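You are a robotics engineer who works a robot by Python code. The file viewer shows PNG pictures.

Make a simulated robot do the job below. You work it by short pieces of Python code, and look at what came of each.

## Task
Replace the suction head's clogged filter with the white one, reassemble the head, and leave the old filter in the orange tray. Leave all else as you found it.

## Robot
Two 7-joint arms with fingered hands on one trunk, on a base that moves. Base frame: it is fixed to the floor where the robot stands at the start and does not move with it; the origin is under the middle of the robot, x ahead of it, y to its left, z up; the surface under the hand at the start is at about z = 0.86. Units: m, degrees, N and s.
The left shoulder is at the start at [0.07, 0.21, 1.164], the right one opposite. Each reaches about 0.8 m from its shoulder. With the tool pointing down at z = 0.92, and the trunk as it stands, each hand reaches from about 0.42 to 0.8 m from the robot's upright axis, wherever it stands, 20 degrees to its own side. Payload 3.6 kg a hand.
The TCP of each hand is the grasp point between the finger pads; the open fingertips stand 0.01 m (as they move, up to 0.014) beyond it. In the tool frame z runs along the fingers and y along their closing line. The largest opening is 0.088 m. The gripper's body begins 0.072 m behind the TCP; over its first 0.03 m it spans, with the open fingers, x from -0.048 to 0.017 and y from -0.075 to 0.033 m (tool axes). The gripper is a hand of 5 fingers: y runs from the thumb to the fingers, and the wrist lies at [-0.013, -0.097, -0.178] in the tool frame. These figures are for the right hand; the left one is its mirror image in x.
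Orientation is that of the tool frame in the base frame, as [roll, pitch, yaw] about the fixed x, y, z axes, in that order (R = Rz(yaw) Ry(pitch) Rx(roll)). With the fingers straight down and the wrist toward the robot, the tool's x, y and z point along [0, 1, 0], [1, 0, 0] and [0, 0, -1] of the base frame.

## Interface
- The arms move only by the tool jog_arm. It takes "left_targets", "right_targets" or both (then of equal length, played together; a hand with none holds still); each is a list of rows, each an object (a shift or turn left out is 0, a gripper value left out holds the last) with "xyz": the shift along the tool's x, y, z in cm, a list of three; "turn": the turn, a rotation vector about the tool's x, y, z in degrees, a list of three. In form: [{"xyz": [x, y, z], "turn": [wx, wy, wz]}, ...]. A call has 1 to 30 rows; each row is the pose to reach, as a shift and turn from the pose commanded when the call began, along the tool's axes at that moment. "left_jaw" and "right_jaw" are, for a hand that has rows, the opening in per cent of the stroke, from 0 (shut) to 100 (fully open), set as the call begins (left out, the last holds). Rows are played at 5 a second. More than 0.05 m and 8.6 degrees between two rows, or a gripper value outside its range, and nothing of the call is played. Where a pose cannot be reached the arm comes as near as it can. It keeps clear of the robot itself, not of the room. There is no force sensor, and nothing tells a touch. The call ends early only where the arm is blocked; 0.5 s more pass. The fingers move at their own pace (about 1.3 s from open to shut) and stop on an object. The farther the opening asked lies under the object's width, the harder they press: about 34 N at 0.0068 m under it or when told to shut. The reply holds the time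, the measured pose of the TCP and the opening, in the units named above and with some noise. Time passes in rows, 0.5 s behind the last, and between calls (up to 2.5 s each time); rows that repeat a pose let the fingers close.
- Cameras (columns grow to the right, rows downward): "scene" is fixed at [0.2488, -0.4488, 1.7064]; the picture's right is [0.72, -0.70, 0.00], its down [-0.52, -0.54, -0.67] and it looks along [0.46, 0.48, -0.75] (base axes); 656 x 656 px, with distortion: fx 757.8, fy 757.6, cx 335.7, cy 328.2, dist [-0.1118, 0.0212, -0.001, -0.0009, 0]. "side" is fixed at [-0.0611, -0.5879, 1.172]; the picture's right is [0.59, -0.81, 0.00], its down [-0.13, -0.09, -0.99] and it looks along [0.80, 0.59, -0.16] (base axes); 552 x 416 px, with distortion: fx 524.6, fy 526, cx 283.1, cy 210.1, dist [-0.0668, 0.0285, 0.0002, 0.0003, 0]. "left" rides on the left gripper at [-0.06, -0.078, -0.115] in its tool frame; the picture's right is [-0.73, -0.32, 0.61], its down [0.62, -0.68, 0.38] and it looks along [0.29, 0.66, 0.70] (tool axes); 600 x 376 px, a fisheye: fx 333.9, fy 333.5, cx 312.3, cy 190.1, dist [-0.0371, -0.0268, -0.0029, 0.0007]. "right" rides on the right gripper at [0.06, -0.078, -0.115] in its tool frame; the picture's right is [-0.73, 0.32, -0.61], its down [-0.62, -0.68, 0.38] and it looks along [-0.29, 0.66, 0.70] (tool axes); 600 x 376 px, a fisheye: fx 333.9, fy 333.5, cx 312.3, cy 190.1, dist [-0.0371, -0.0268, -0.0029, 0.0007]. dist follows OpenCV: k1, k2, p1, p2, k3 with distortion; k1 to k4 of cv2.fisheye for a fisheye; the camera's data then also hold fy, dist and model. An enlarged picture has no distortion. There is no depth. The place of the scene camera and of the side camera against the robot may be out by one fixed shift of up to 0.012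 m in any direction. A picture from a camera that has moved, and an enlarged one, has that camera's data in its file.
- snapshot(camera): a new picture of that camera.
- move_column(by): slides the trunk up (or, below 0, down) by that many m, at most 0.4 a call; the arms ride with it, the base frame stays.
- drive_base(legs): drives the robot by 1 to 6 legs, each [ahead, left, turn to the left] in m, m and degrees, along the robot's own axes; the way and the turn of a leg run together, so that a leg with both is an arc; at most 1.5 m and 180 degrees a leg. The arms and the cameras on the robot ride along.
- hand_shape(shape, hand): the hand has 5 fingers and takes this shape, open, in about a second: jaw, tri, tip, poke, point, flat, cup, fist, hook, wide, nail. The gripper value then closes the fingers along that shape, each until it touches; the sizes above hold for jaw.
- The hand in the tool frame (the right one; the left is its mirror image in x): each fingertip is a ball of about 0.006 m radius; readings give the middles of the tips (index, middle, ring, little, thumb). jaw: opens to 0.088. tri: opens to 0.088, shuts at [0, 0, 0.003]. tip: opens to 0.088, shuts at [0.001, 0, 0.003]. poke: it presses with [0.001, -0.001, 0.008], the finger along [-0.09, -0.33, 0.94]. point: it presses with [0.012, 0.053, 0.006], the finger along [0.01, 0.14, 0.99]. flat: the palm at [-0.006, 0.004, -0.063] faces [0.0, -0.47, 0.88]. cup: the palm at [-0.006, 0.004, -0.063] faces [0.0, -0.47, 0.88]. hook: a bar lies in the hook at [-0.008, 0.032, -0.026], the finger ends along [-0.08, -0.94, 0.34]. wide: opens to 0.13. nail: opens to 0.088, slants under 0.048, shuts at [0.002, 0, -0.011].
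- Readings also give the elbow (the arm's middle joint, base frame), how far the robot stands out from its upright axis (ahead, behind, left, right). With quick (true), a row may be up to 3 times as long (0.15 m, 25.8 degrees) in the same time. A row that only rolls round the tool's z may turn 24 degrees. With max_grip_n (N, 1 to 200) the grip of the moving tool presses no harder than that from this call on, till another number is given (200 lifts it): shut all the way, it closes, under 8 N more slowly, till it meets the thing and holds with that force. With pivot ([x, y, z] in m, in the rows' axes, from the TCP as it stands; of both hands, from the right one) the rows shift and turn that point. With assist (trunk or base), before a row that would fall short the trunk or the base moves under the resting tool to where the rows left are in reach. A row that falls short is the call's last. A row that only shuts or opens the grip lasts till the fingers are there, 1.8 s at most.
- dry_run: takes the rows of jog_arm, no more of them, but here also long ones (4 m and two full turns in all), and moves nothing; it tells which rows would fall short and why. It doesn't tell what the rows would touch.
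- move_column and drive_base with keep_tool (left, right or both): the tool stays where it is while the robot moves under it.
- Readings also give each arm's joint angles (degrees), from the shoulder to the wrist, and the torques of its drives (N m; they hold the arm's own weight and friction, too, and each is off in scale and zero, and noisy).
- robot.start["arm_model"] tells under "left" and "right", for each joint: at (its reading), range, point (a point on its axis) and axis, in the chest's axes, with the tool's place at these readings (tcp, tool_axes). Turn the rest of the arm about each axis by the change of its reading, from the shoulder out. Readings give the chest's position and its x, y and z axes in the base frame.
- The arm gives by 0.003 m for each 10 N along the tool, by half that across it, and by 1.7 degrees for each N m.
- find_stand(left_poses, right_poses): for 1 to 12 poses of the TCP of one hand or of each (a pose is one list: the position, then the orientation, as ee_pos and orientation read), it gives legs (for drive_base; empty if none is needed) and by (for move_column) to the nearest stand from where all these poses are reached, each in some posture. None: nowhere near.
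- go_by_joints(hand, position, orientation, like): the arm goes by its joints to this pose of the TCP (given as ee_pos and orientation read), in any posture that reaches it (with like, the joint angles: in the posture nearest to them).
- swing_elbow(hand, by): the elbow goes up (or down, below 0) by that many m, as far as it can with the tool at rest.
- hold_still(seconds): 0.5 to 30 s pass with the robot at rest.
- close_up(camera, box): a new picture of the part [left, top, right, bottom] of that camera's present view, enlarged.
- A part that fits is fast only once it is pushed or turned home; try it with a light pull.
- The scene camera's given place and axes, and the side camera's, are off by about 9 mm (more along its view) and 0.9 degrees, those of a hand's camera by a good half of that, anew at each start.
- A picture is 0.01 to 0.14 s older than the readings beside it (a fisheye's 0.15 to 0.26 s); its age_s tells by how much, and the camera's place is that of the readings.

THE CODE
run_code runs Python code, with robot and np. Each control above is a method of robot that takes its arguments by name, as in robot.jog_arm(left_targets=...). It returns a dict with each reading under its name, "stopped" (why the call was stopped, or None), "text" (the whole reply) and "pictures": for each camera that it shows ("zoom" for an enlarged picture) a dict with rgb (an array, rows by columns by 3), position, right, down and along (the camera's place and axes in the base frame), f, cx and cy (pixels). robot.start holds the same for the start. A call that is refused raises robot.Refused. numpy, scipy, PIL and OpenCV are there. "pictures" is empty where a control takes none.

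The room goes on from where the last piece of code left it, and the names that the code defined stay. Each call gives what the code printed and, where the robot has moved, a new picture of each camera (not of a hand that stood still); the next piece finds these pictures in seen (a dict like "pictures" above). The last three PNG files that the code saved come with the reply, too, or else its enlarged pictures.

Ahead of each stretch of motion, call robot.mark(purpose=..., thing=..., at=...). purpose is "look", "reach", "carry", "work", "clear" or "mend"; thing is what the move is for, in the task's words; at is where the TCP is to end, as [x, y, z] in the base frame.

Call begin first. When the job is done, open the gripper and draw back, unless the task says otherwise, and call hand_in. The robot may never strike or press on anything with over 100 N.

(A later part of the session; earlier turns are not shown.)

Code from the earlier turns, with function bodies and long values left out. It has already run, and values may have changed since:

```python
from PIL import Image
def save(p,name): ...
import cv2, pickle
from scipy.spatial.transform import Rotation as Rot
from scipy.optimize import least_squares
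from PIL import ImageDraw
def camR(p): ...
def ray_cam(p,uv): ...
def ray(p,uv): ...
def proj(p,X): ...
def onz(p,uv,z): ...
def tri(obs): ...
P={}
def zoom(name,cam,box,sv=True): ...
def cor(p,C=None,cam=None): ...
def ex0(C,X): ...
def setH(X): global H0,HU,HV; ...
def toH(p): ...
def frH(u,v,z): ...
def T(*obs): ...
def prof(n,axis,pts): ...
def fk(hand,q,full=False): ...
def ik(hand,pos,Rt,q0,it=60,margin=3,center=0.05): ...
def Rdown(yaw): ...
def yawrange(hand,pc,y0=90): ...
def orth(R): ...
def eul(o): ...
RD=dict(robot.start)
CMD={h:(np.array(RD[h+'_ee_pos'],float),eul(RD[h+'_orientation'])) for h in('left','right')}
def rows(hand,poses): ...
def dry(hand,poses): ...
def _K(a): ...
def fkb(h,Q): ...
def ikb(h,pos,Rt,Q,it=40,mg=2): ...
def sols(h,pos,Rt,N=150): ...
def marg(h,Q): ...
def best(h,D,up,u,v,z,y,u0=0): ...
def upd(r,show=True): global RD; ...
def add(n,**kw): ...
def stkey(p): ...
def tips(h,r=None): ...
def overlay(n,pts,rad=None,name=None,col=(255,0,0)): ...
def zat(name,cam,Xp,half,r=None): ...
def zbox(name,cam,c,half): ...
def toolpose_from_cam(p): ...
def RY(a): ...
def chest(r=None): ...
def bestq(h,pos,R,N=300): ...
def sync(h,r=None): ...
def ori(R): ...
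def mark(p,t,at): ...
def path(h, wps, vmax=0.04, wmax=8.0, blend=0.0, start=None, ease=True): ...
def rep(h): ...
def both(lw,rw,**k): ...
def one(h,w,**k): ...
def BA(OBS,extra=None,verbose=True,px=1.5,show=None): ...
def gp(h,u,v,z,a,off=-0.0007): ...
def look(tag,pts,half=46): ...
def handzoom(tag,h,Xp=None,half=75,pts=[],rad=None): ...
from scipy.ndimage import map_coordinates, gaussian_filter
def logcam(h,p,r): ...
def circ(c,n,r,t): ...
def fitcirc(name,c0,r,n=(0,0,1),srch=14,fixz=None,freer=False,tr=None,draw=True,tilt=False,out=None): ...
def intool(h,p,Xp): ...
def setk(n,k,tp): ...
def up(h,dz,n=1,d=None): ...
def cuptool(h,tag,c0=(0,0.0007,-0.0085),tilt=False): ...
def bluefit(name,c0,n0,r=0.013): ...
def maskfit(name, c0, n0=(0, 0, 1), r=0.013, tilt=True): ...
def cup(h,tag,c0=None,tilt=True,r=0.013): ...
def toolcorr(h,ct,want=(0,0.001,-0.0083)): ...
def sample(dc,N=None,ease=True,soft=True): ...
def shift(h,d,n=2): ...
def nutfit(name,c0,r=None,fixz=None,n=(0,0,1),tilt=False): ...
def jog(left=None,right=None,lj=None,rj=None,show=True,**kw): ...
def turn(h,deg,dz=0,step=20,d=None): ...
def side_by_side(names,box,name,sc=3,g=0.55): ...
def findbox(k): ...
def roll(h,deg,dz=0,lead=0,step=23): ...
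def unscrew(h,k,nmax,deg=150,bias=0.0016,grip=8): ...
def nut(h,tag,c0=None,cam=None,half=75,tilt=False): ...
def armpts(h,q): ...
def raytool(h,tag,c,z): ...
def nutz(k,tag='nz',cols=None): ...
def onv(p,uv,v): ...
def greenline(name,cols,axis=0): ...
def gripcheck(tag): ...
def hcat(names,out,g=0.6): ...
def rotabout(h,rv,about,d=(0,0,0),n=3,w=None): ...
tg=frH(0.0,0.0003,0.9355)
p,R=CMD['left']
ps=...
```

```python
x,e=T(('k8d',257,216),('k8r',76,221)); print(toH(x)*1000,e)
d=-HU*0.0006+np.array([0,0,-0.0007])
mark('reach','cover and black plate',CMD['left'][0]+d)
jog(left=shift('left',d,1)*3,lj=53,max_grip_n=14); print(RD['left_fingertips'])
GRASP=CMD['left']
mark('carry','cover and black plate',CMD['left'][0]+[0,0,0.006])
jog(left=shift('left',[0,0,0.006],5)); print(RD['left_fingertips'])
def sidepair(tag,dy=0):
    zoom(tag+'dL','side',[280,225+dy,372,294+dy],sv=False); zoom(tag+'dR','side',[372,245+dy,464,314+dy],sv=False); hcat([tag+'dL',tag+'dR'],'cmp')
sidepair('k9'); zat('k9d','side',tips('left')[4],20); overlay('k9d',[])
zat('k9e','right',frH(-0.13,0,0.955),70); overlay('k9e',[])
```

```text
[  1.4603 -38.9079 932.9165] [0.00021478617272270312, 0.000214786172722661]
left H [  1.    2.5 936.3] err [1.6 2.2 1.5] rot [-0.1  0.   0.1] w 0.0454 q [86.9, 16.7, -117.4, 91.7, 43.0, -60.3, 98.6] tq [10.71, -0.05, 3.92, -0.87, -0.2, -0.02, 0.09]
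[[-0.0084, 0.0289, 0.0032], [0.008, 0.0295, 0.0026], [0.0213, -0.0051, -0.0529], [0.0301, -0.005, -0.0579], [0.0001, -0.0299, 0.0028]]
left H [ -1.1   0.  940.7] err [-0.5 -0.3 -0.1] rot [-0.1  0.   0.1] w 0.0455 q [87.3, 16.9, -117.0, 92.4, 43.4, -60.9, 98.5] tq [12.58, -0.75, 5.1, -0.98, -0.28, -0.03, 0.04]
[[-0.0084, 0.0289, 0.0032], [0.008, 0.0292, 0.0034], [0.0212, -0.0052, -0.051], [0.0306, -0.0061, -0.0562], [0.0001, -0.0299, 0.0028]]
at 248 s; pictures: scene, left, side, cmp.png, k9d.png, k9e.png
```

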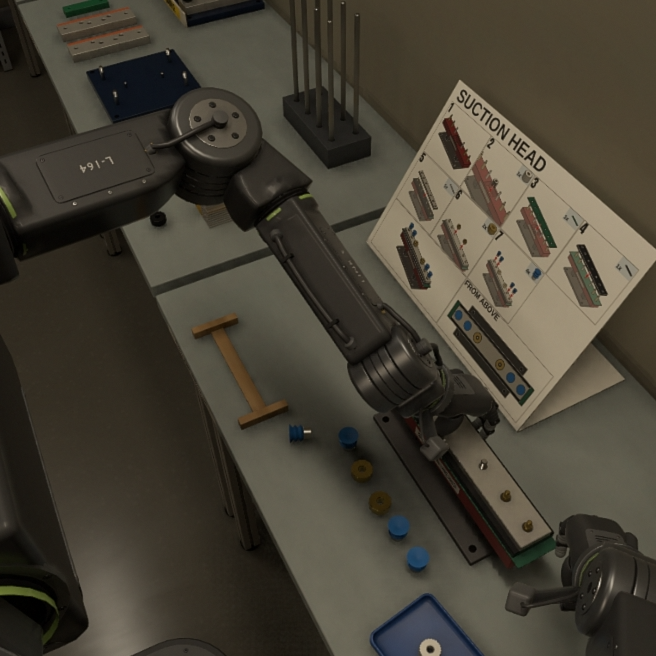

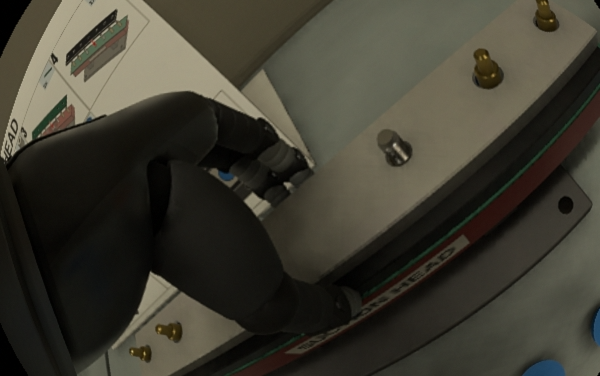

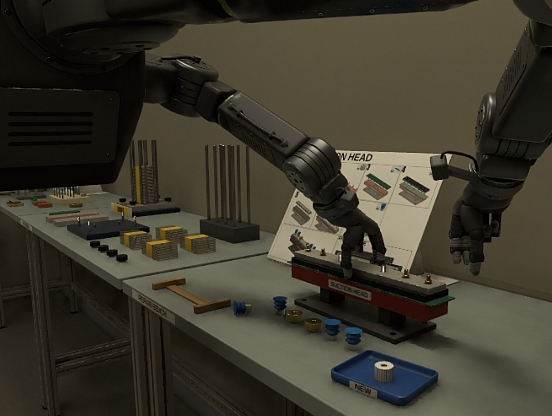

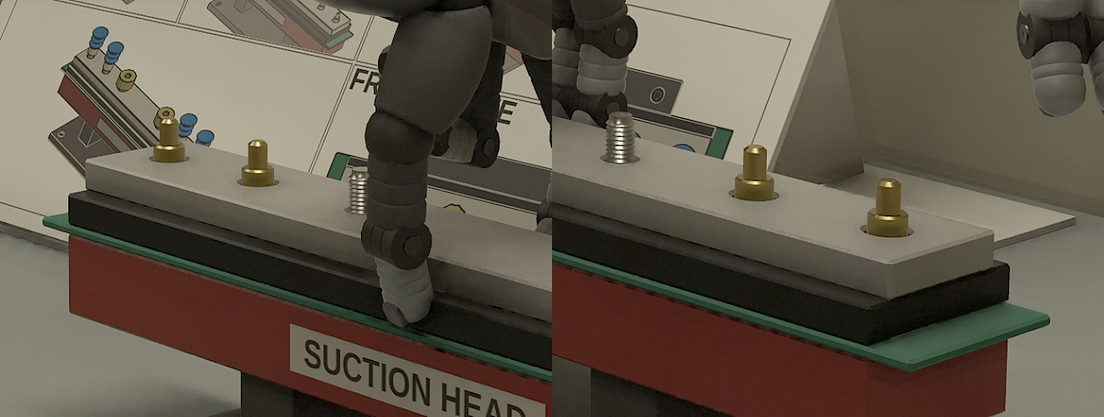

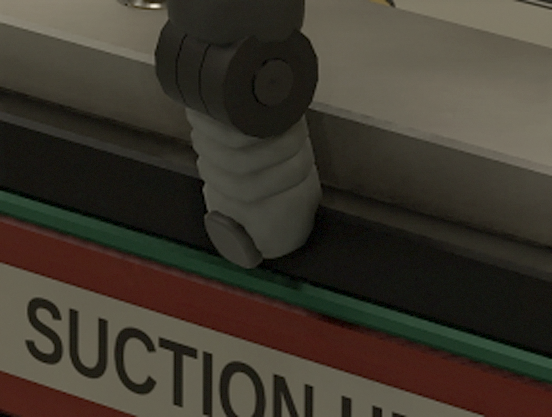

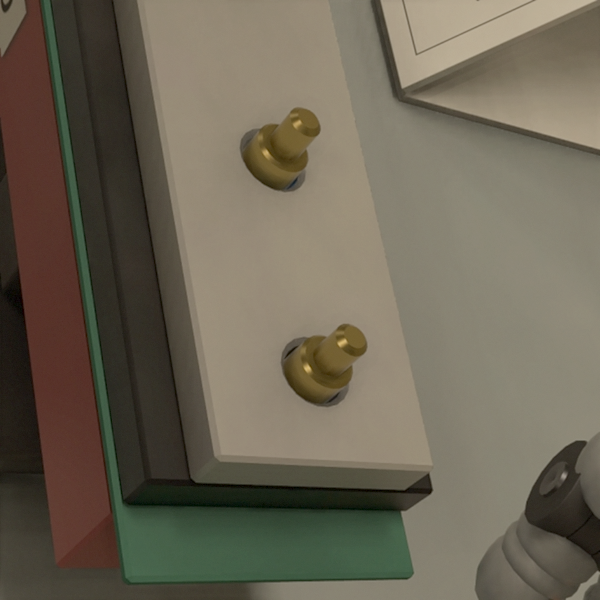

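```python
tg=frH(-0.0003,0.0003,0.9266)
mark('mend','plates and gasket of the suction head',tg)
p,R=CMD['left']
jog(left=up('left',0)+shift('left',tg-p,4),lj=67); print(RD['left_fingertips'])
gripcheck('k10')
```

```text
left H [  0.2  -0.4 927.1] err [ 0.5 -0.7  0.5] rot [-0.1  0.1 -0. ] w 0.0595 q [85.5, 16.5, -117.4, 90.9, 41.8, -60.1, 98.8] tq [12.91, -0.72, 5.25, -1.25, -0.57, -0.08, 0.14]
[[-0.0062, 0.0351, 0.0026], [0.0078, 0.0364, 0.0039], [0.0215, -0.0057, -0.0465], [0.0312, -0.0056, -0.0512], [-0.0002, -0.0364, 0.0028]]
[array([ -6. ,  34.7, 924.4]), array([  8. ,  36. , 923.1]), array([  0. , -36.8, 924.4])]
at 251 s; pictures: scene, left, side, k10d.png, k10r.png, k10l.png
```

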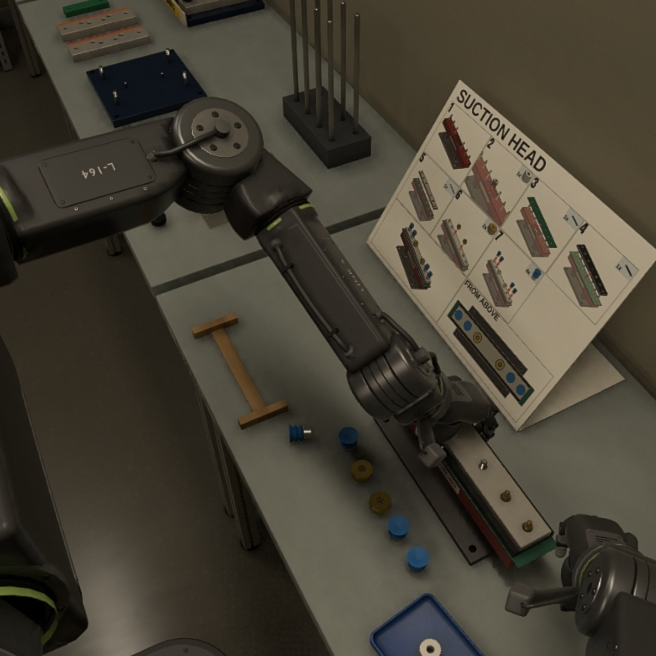

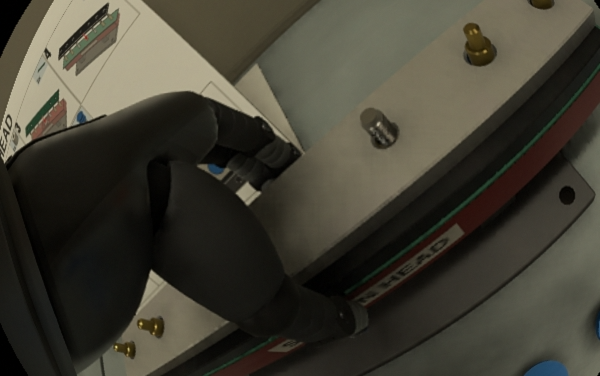

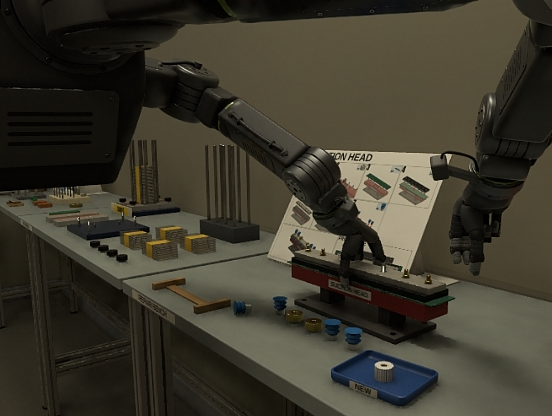

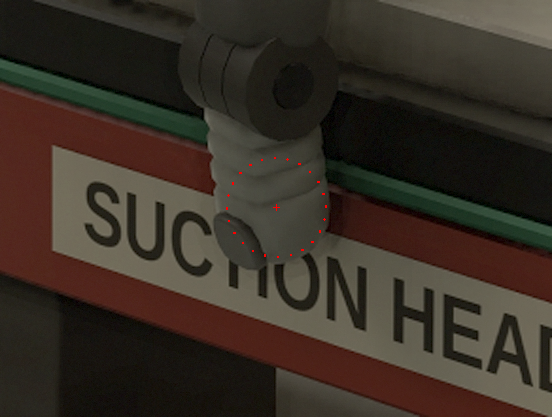

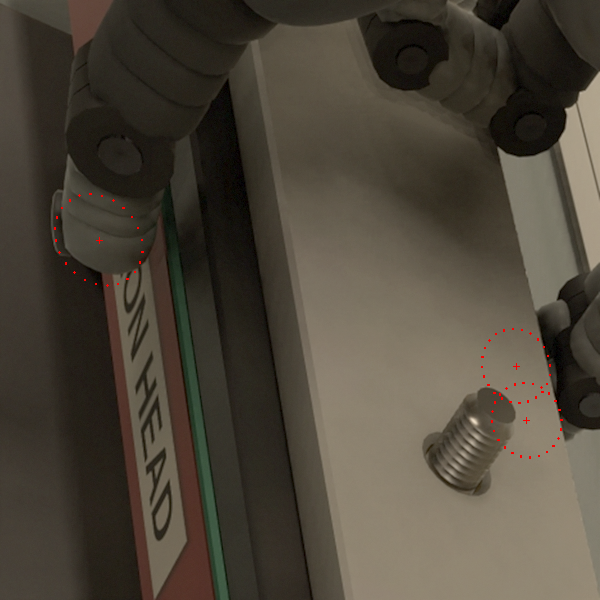

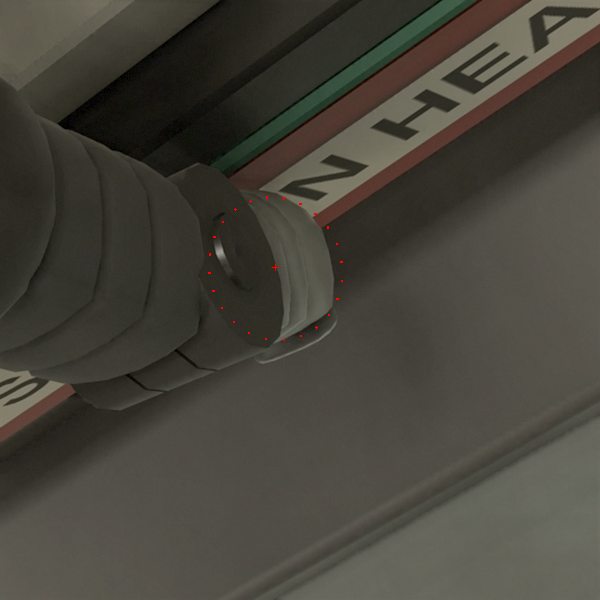

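```python
x,e=T(('k10d',272,210),('k10r',110,226)); print(toH(x)*1000,e)
d=-HU*0.0004+np.array([0,0,-0.0008])
mark('reach','plates and gasket of the suction head',CMD['left'][0]+d)
jog(left=shift('left',d,1)*4,lj=40,max_grip_n=28); print(RD['left_fingertips'])
GRASP=CMD['left']
sidepair('k11'); zat('k11d','side',tips('left')[4],20); overlay('k11d',[])
zat('k11e','right',frH(-0.13,0,0.955),70); overlay('k11e',[])
```

```text
[  4.262  -34.2392 923.1454] [0.0007614888553882448, 0.0007614888553885131]
left H [ -1.   -0.1 926.7] err [-0.3 -0.4  0.9] rot [0.  0.  0.1] w 0.0409 q [85.4, 16.4, -117.4, 90.7, 41.7, -60.1, 98.9] tq [12.58, -0.18, 4.87, -1.21, -0.36, -0.02, 0.02]
[[-0.0087, 0.0287, 0.0025], [0.0071, 0.0282, 0.0036], [0.0213, -0.0057, -0.0539], [0.0311, -0.0049, -0.059], [0.0, -0.0289, 0.0033]]
at 252 s; pictures: scene, left, side, cmp.png, k11d.png, k11e.png
```

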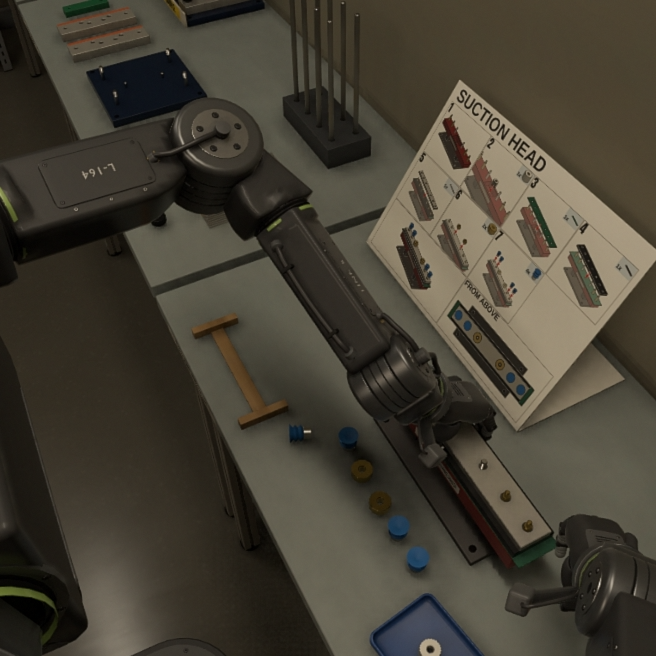

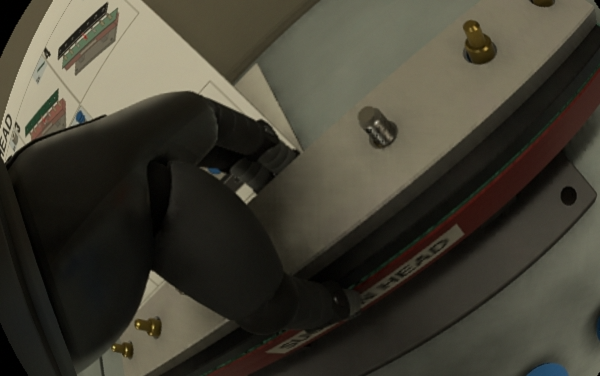

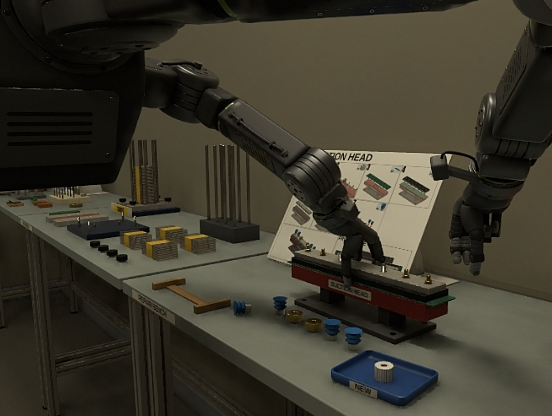

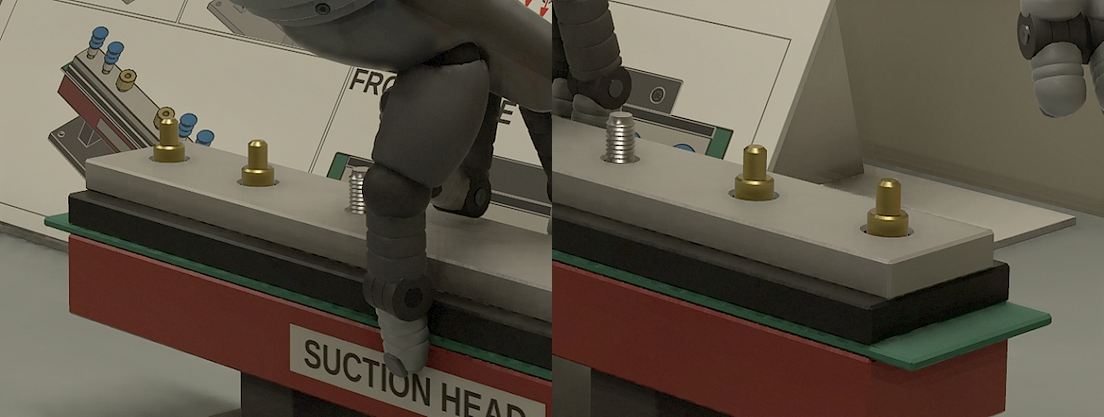

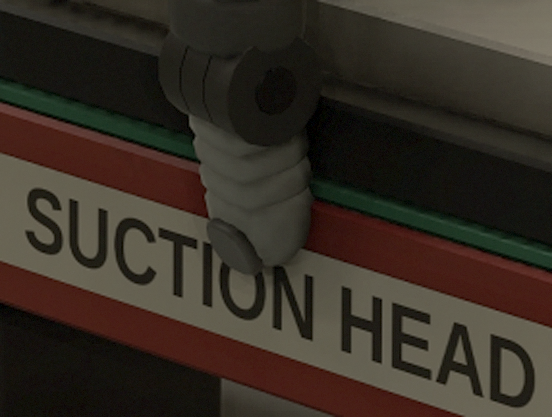

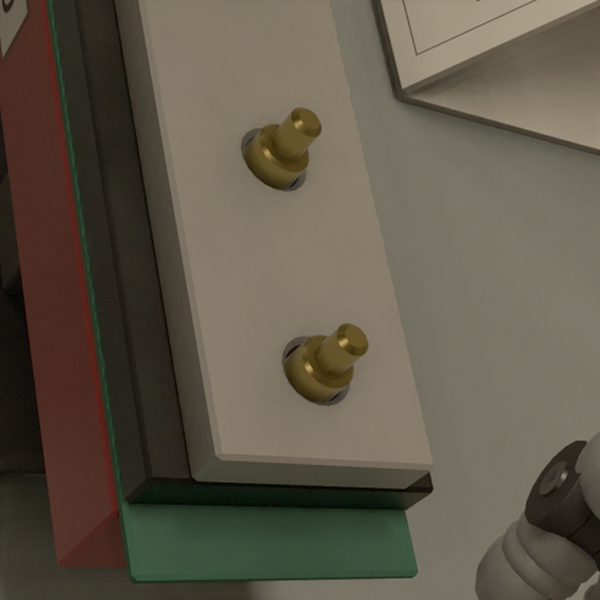

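```python
tg=frH(-0.0005,0.0003,0.9348)
mark('mend','cover and black plate',tg)
p,R=CMD['left']
jog(left=up('left',0)+shift('left',tg-p,3),lj=62,show=False)
jog(left=up('left',0),lj=38,max_grip_n=28); print(RD['left_fingertips'])
GRASP=CMD['left']; zat('k12d0','side',tips('left')[4],20); overlay('k12d0',[])
mark('carry','cover and black plate',CMD['left'][0]+[0,0,0.007])
jog(left=shift('left',[0,0,0.007],5)); print(RD['left_fingertips'])
sidepair('k12'); zat('k12d','side',tips('left')[4],20); overlay('k12d',[])
```

```text
left H [ -1.9   0.5 938.2] err [-1.4  0.2  3.4] rot [-0.2 -0.3 -0.2] w 0.0407 q [86.3, 16.8, -116.7, 91.9, 42.3, -60.8, 98.5] tq [10.08, 1.29, 2.24, -1.74, -0.27, -1.06, 0.03]
[[-0.0072, 0.0287, 0.0037], [0.0067, 0.0293, 0.003], [0.021, -0.0064, -0.0505], [0.03, -0.0071, -0.0554], [0.0012, -0.0268, 0.0025]]
left H [ -1.2  -1.  947.9] err [-0.7 -1.3  6.1] rot [-0.1 -0.1 -0.1] w 0.0297 q [87.4, 17.4, -116.1, 92.8, 43.5, -61.4, 97.7] tq [7.58, 1.28, 0.54, -1.36, 0.48, -0.82, -0.14]
[[-0.0083, 0.0222, 0.0028], [0.0074, 0.0218, 0.0016], [0.0207, -0.0044, -0.0548], [0.0314, -0.0038, -0.0583], [0.0, -0.0216, 0.0016]]
at 257 s; pictures: scene, left, side, k12d0.png, cmp.png, k12d.png
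```

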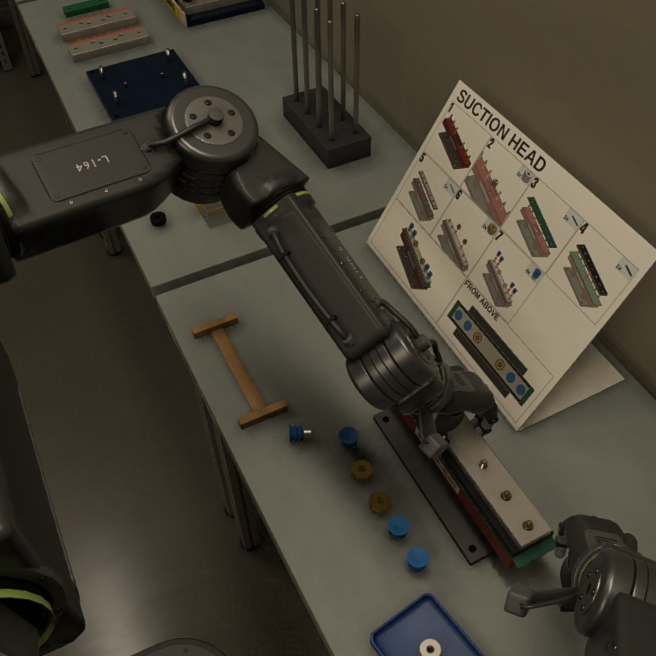

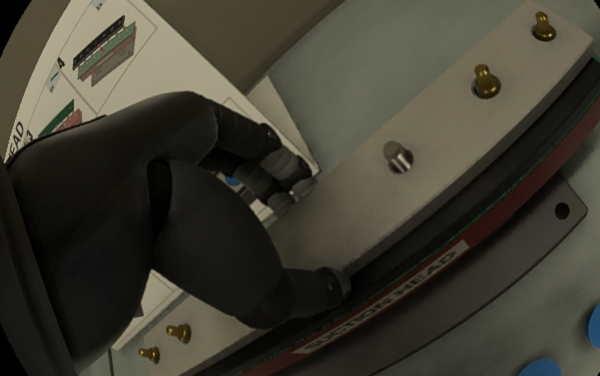

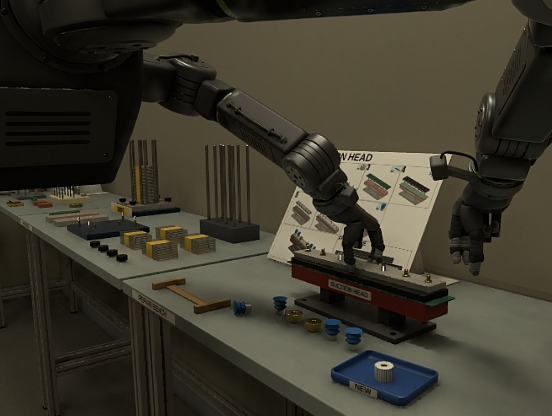

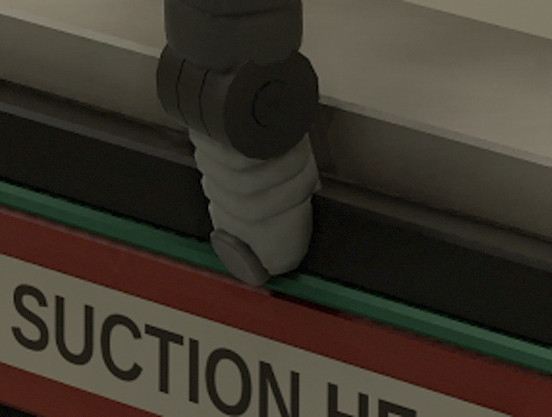

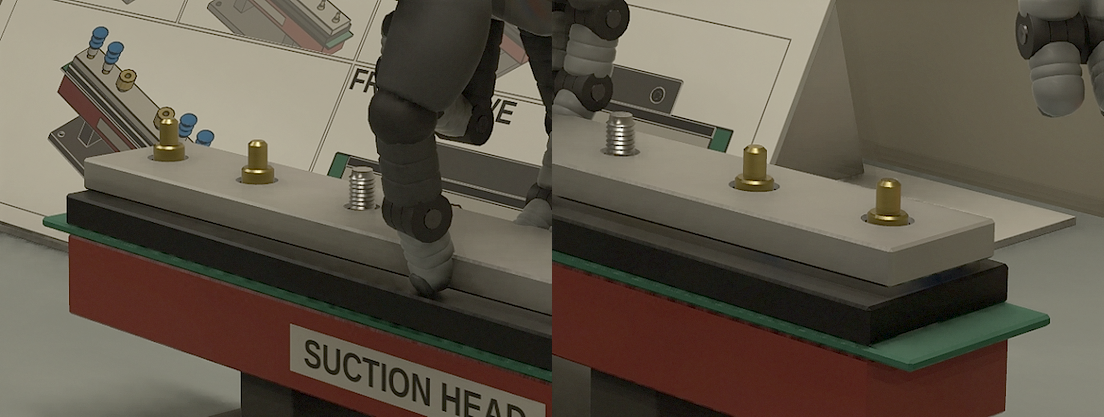

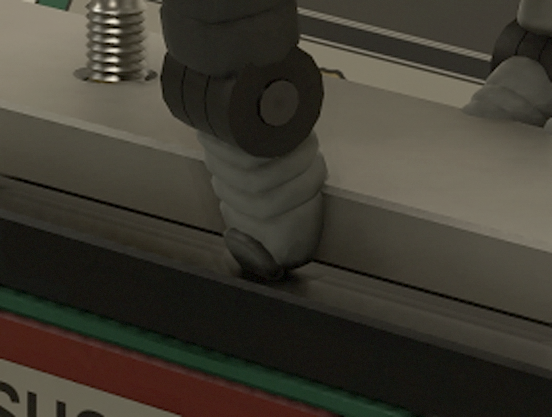

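```python
mark('carry','grey cover plate',CMD['left'][0]+[0,0,0.012])
jog(left=up('left',0),lj=30,max_grip_n=28); print(RD['left_fingertips'])
zat('k13d0','side',tips('left')[4],20); overlay('k13d0',[])
jog(left=shift('left',[0,0,0.012],6)); print(RD['left_fingertips'])
sidepair('k13'); zat('k13d','side',tips('left')[4],20); overlay('k13d',[])
```

```text
left H [ -0.9  -0.9 948.1] err [-0.4 -1.2  6.3] rot [-0.1 -0.2 -0. ] w 0.0274 q [87.4, 17.3, -116.1, 92.8, 43.6, -61.5, 97.8] tq [7.13, 0.25, 0.81, -0.98, 0.45, -0.45, -0.11]
[[-0.0083, 0.0205, 0.0033], [0.0068, 0.0219, 0.0024], [0.0207, -0.0044, -0.0548], [0.0314, -0.0038, -0.0583], [0.0, -0.0216, 0.0016]]
left H [ -0.9  -0.2 950.7] err [-0.4 -0.5 -3.1] rot [ 0.1  0.1 -0.2] w 0.0296 q [88.7, 17.4, -116.7, 93.6, 44.6, -61.4, 97.9] tq [15.34, 1.43, 5.76, -1.92, -0.82, -0.87, 0.08]
[[-0.0072, 0.0206, 0.0028], [0.007, 0.0215, 0.0027], [0.0207, -0.0044, -0.0548], [0.0314, -0.0043, -0.0601], [-0.0003, -0.0219, 0.0023]]
at 260 s; pictures: scene, left, side, k13d0.png, cmp.png, k13d.png
```

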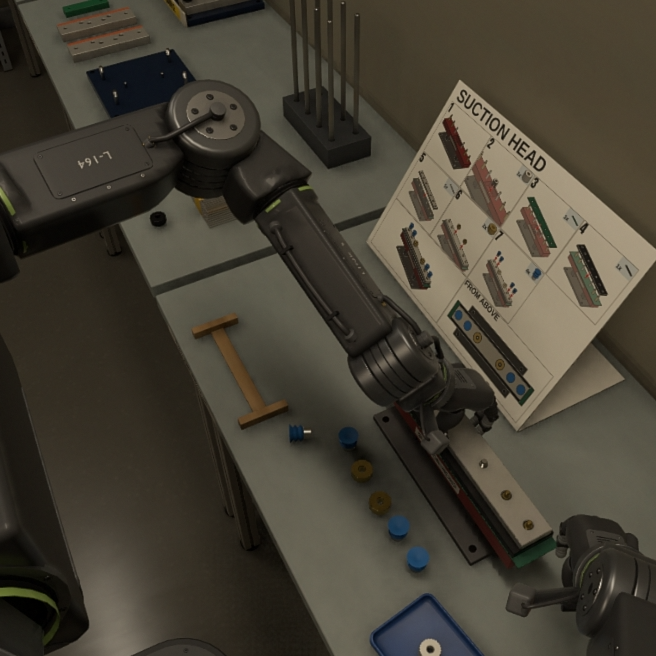

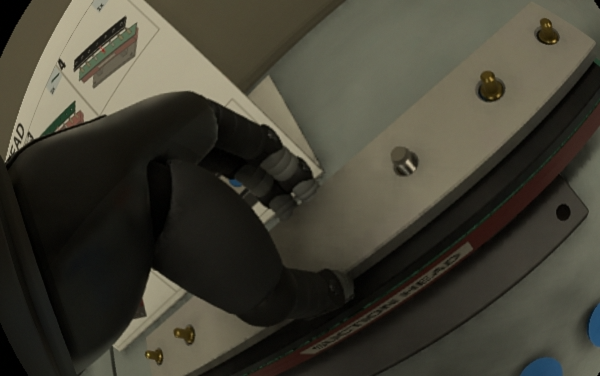

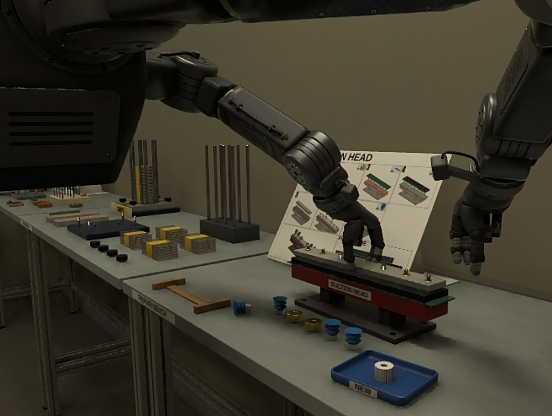

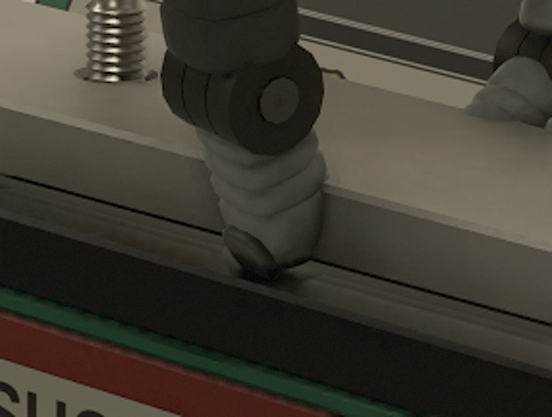

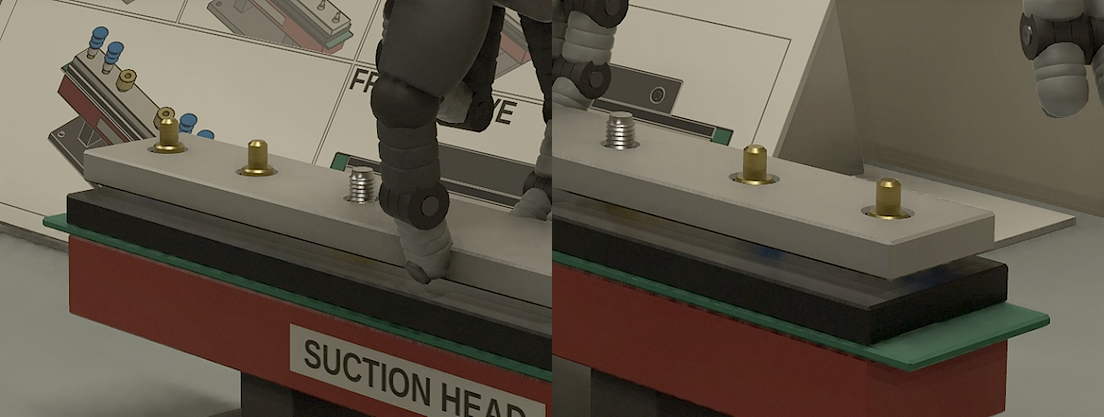

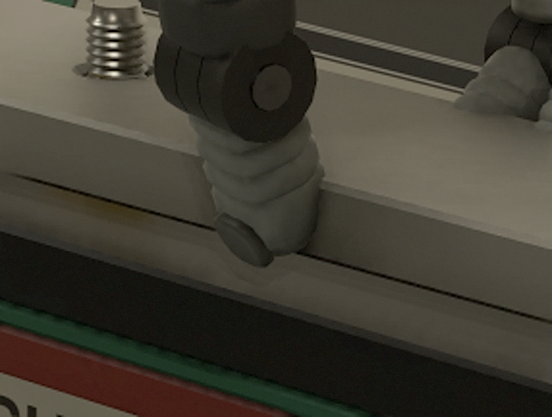

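```python
zoom('k13l','left',[250,130,450,330],sv=False)
mark('carry','grey cover plate',CMD['left'][0]+[0,0,0.004])
jog(left=shift('left',[0,0,0.004],10)); print(RD['left_fingertips'])
sidepair('k14'); zat('k14d','side',tips('left')[4],20); overlay('k14d',[])
zoom('k14l','left',[250,130,450,330],sv=False); hcat(['k13l','k14l'],'cmp2')
```

```text
left H [ -0.4   0.1 956.7] err [ 0.1 -0.2 -1.1] rot [ 0.   0.1 -0.1] w 0.0294 q [89.2, 17.6, -116.4, 94.1, 45.1, -61.8, 97.7] tq [15.63, 1.35, 6.02, -1.7, -0.8, -0.58, 0.01]
[[-0.0072, 0.0206, 0.0028], [0.007, 0.0215, 0.0027], [0.0207, -0.0044, -0.0548], [0.0314, -0.0043, -0.0601], [-0.0003, -0.0219, 0.0023]]
at 262 s; pictures: scene, left, side, cmp.png, k14d.png, cmp2.png
```

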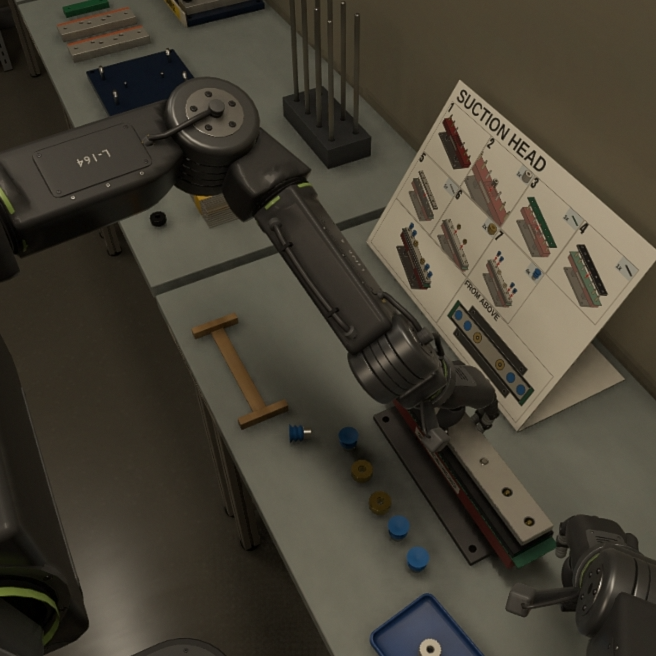

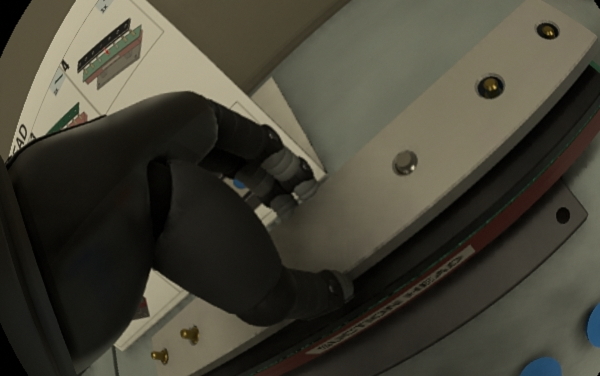

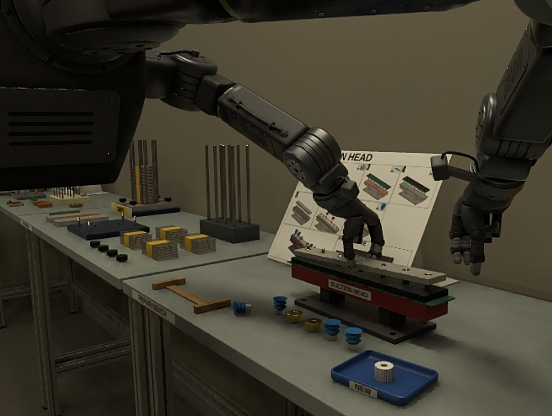

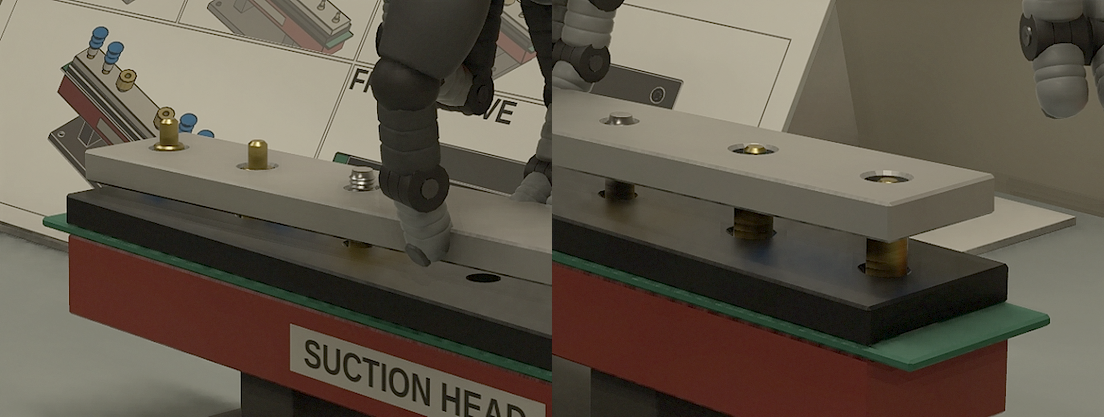

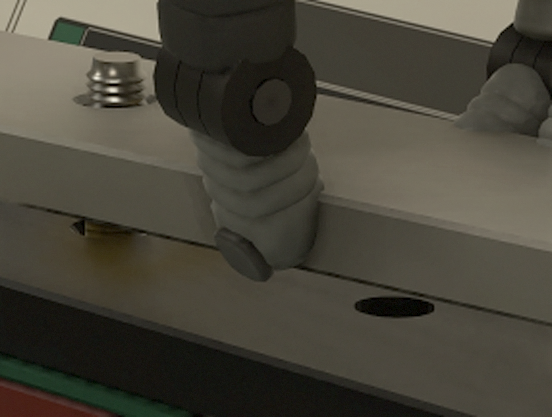

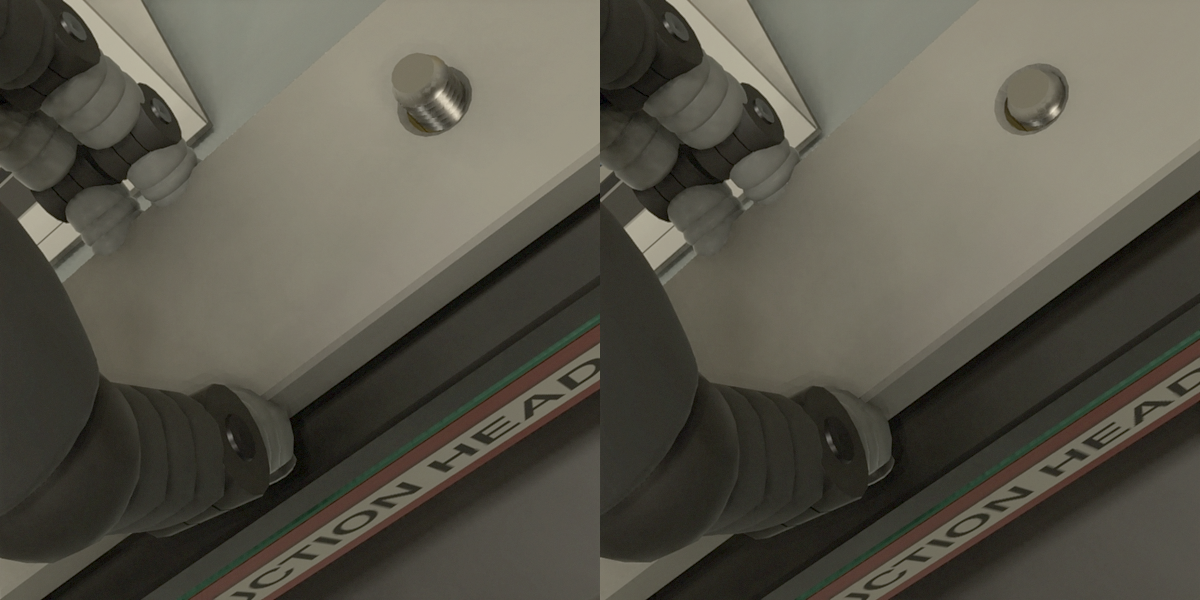

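```python
ps=rotabout('left',HV*2.0,CMD['left'][0]-[0,0,0.003],d=-HU*0.0008+np.array([0,0,0.004]),w=[0.5,1])
p,R=ps[-1]; ps+=[(p+[0,0,z],R) for z in(0.004,0.009,0.014,0.019,0.0215,0.022)]
mark('carry','grey cover plate',ps[-1][0])
jog(left=ps); print(RD['left_fingertips'])
sidepair('k15',-5); zat('k15d','side',tips('left')[4],20); overlay('k15d',[])
zoom('k15l','left',[250,130,450,330],sv=False); hcat(['k14l','k15l'],'cmp2')
```

```text
left H [ -0.8   0.4 984.6] err [0.6 0.1 0.8] rot [ 0.  -0.2 -0.1] w 0.0292 q [92.1, 17.5, -114.9, 95.7, 48.3, -65.4, 95.3] tq [15.31, 0.35, 6.79, -1.26, -0.75, -0.16, 0.14]
[[-0.0072, 0.0206, 0.0028], [0.007, 0.0218, 0.0027], [0.0207, -0.0044, -0.0548], [0.0314, -0.0043, -0.0601], [0.0002, -0.022, 0.0019]]
at 264 s; pictures: scene, left, side, cmp.png, k15d.png, cmp2.png
```

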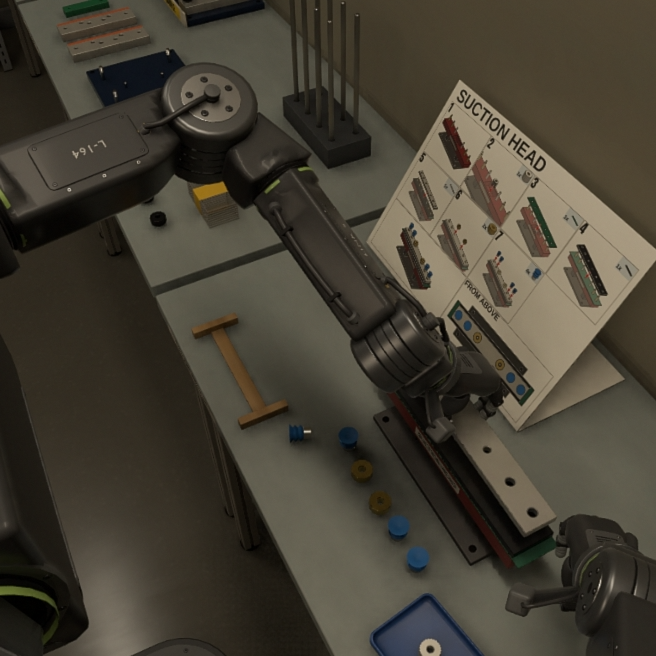

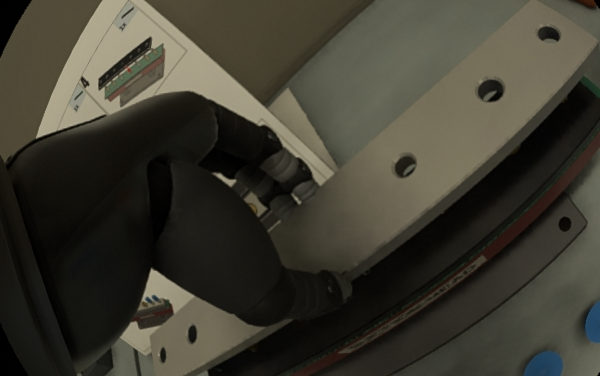

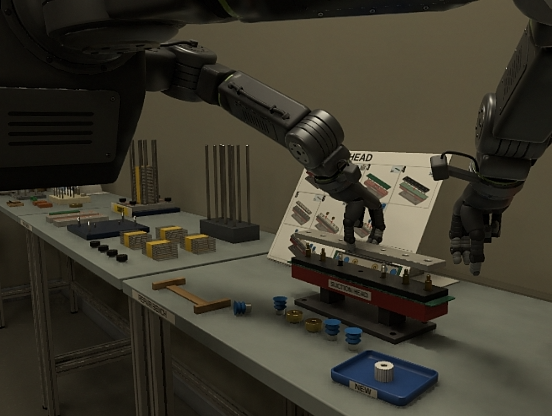

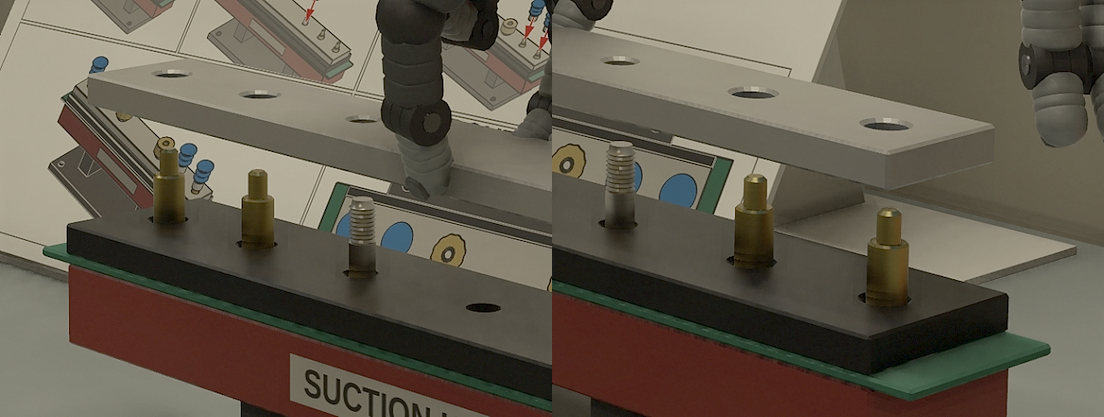

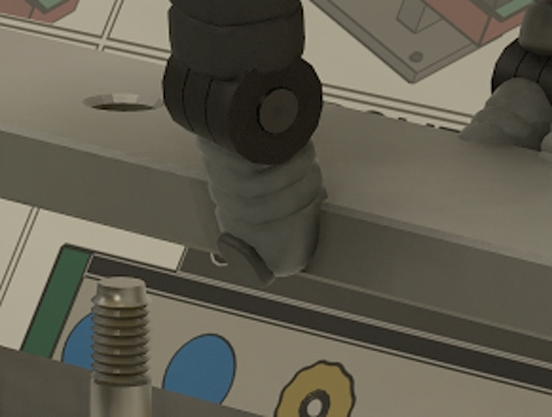

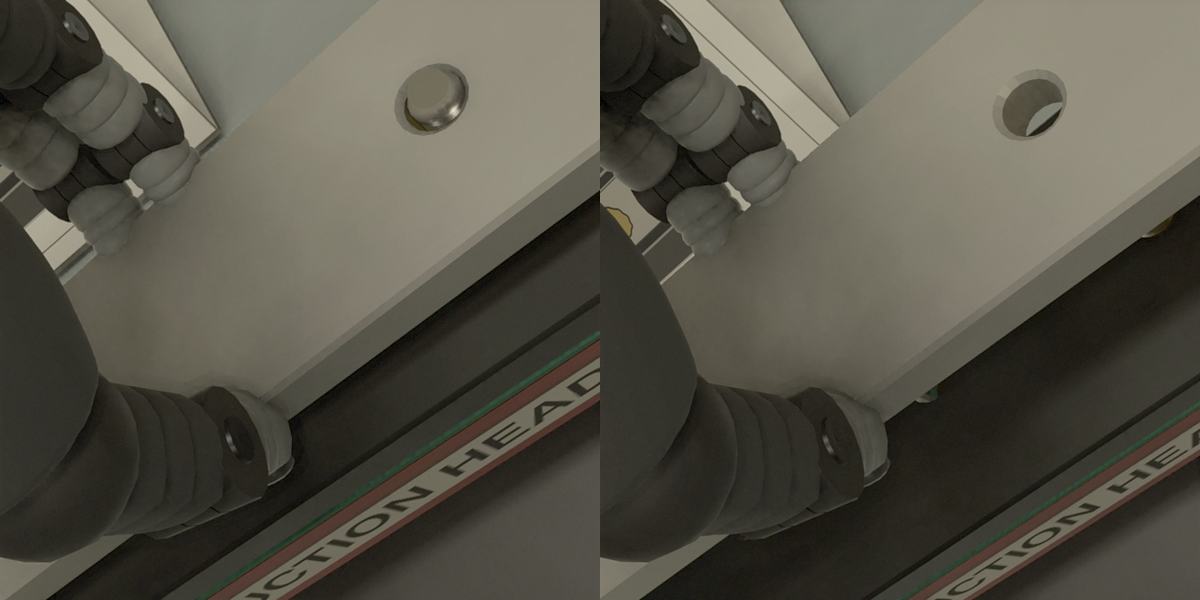

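```python
HOLEU=np.array([.1384,.0963,.05,-.05,-.0963,-.1384])
def edgefit(names,model,T0,iters=(14,8,5,3),draw=None,prior=(0.02,0.2)):
    # model: list of (pts Nx3, tangents Nx3) in the body frame; T0=(pos,R)
    pos,R=np.array(T0[0],float),T0[1].copy(); pts=np.concatenate([m[0] for m in model]); tg=np.concatenate([m[1] for m in model])
    ims={n:gaussian_filter(np.asarray(P[n]['rgb']).astype(float)**0.6,(1,1,0)) for n in names}; cams={n:cor(P[n]) for n in names}
    def pj(p,Xw):
        Xc=(Xw-p['position'])@camR(p); return Xc[:,:2]/Xc[:,2:]*p['f']+[p['cx'],p['cy']]
    for s in iters:
        E=[]
        for n in names:
            p=cams[n]; Xw=pos+pts@R.T; uv=pj(p,Xw); t=pj(p,Xw+1e-4*tg@R.T)-uv; t/=np.linalg.norm(t,axis=1)[:,None]; nr=np.c_[t[:,1],-t[:,0]]
            Hh,Ww=ims[n].shape[:2]; ok=(uv[:,0]>3)&(uv[:,0]<Ww-3)&(uv[:,1]>3)&(uv[:,1]<Hh-3)&(((Xw-p['position'])@camR(p))[:,2]>0.02)
            if ok.sum()<3: continue
            ds=np.arange(-s,s+.01,.5); S=uv[ok][:,None]+nr[ok][:,None]*ds[None,:,None]
            v=np.stack([map_coordinates(ims[n][...,k],[S[...,1],S[...,0]],order=1,mode='nearest') for k in range(3)],-1)
            g=np.linalg.norm(np.gradient(v,axis=1),axis=2); i=(g*np.exp(-(ds/s)**2*0.7)).argmax(1); gm=g[np.arange(len(i)),i]
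            E.append((p,ok,uv[ok]+nr[ok]*ds[i][:,None],nr[ok],np.clip((gm-0.03)/0.12,0,1)))
        def f(x):
            Rn=cv2.Rodrigues(x[3:])[0]@R; Xw=pos+x[:3]+pts@Rn.T
            return np.concatenate([w*((pj(p,Xw[ok])-e)*nr).sum(1) for p,ok,e,nr,w in E]+[x[:3]/prior[0],x[3:]/prior[1]])
        so=least_squares(f,np.zeros(6),loss='cauchy',f_scale=max(1,s/5),x_scale=[1e-3]*3+[.01]*3); pos=pos+so.x[:3]; R=cv2.Rodrigues(so.x[3:])[0]@R
    for n in (names if draw is None else draw):
        im=Image.fromarray(np.asarray(P[n]['rgb']).astype('uint8')).point(lambda a:int(255*(a/255)**0.6)); d=ImageDraw.Draw(im)
        for u,v in pj(cams[n],pos+pts@R.T): d.point((u,v),fill=(255,0,0)); d.point((u+1,v),fill=(255,0,0))
        P[n]['ov']=im
    return pos,R,float(np.median(np.abs(so.fun[:-6])))
def showov(names,out):
    ims=[P[n]['ov'] for n in names]; o=Image.new('RGB',(sum(i.size[0] for i in ims),max(i.size[1] for i in ims))); x=0
    for i in ims: o.paste(i,(x,0)); x+=i.size[0]
    o.save(out+'.png')
def mcirc(c,r,n=28):
    t=np.linspace(0,2*np.pi,n,endpoint=False); return np.array(c)+r*np.c_[np.cos(t),np.sin(t),0*t],np.c_[-np.sin(t),np.cos(t),0*t]
def mline(a,b,n=20):
    a,b=np.array(a,float),np.array(b,float); s=np.linspace(.05,.95,n)[:,None]; return a+(b-a)*s,np.tile((b-a)/np.linalg.norm(b-a),(n,1))
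# body frame: x along +v (away), y along +u (left), z up; origin in the middle of the top face
RH=np.c_[HV,HU,[0,0,1]]
def plate(L,W,Tk,rh,cham=0.0007):
    m=[mcirc([0,u,0],r) for u,r in zip(HOLEU,rh)]
    m+=[mline([-W,-L,-Tk],[-W,L,-Tk],40),mline([W-cham/2,-L,-cham/2],[W-cham/2,L,-cham/2],40),mline([-W,-L,-Tk],[W,-L,-Tk],10),mline([W,-L,0],[W,-L,-Tk],4),mline([-W,L,0],[-W,L,-Tk],4)]
    return m
GREY=plate(.155,.021,.010,[.0068,.0068,.0056,.0056,.0068,.0068])
def ppose(pos,R):
    e=Rot.from_matrix(RH.T@R).as_rotvec(degrees=True); return 'H %s pitch(left up) %.2f roll(far up) %.2f yaw %.2f'%((toH(pos)*1000).round(1),e[0],-e[1],e[2])
# check on the picture of the cover at rest
pos,R,e=edgefit(['k11dL','k11dR','k11e'],GREY,(frH(0,0,0.9484),RH)); print('rest',ppose(pos,R),e); showov(['k11dL','k11dR','k11e'],'o1')
zat('k15e','right',frH(-0.11,0,0.98),70); zoom('k15m','left',[370,0,600,230],sv=False)
pos,R,e=edgefit(['k15dL','k15dR','k15e'],GREY,(frH(-0.001,0,0.9855),RH),iters=(20,12,8,5,3)); print('now',ppose(pos,R),e); showov(['k15dL','k15dR','k15e'],'o2')
pos2,R2,e=edgefit(['k15m','k15l'],GREY,(pos,R),iters=(12,8,5,3)); print('leftcam',ppose(pos2,R2),e,intool('left',P['k15m'],pos2)*1000); showov(['k15m','k15l'],'o3')
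```

```text
rest H [  2.    2.  948.5] pitch(left up) -0.02 roll(far up) -0.50 yaw -0.11 0.6042308620957654
now H [  2.3   2.1 984.1] pitch(left up) 0.36 roll(far up) -0.20 yaw -0.61 0.4995928247443489
leftcam H [  0.8  -0.2 986.4] pitch(left up) 1.91 roll(far up) -0.55 yaw 0.27 0.902402592338107 [ 1.8877 -0.0854 -2.2178]
at 264 s; pictures: o1.png, o2.png, o3.png
```

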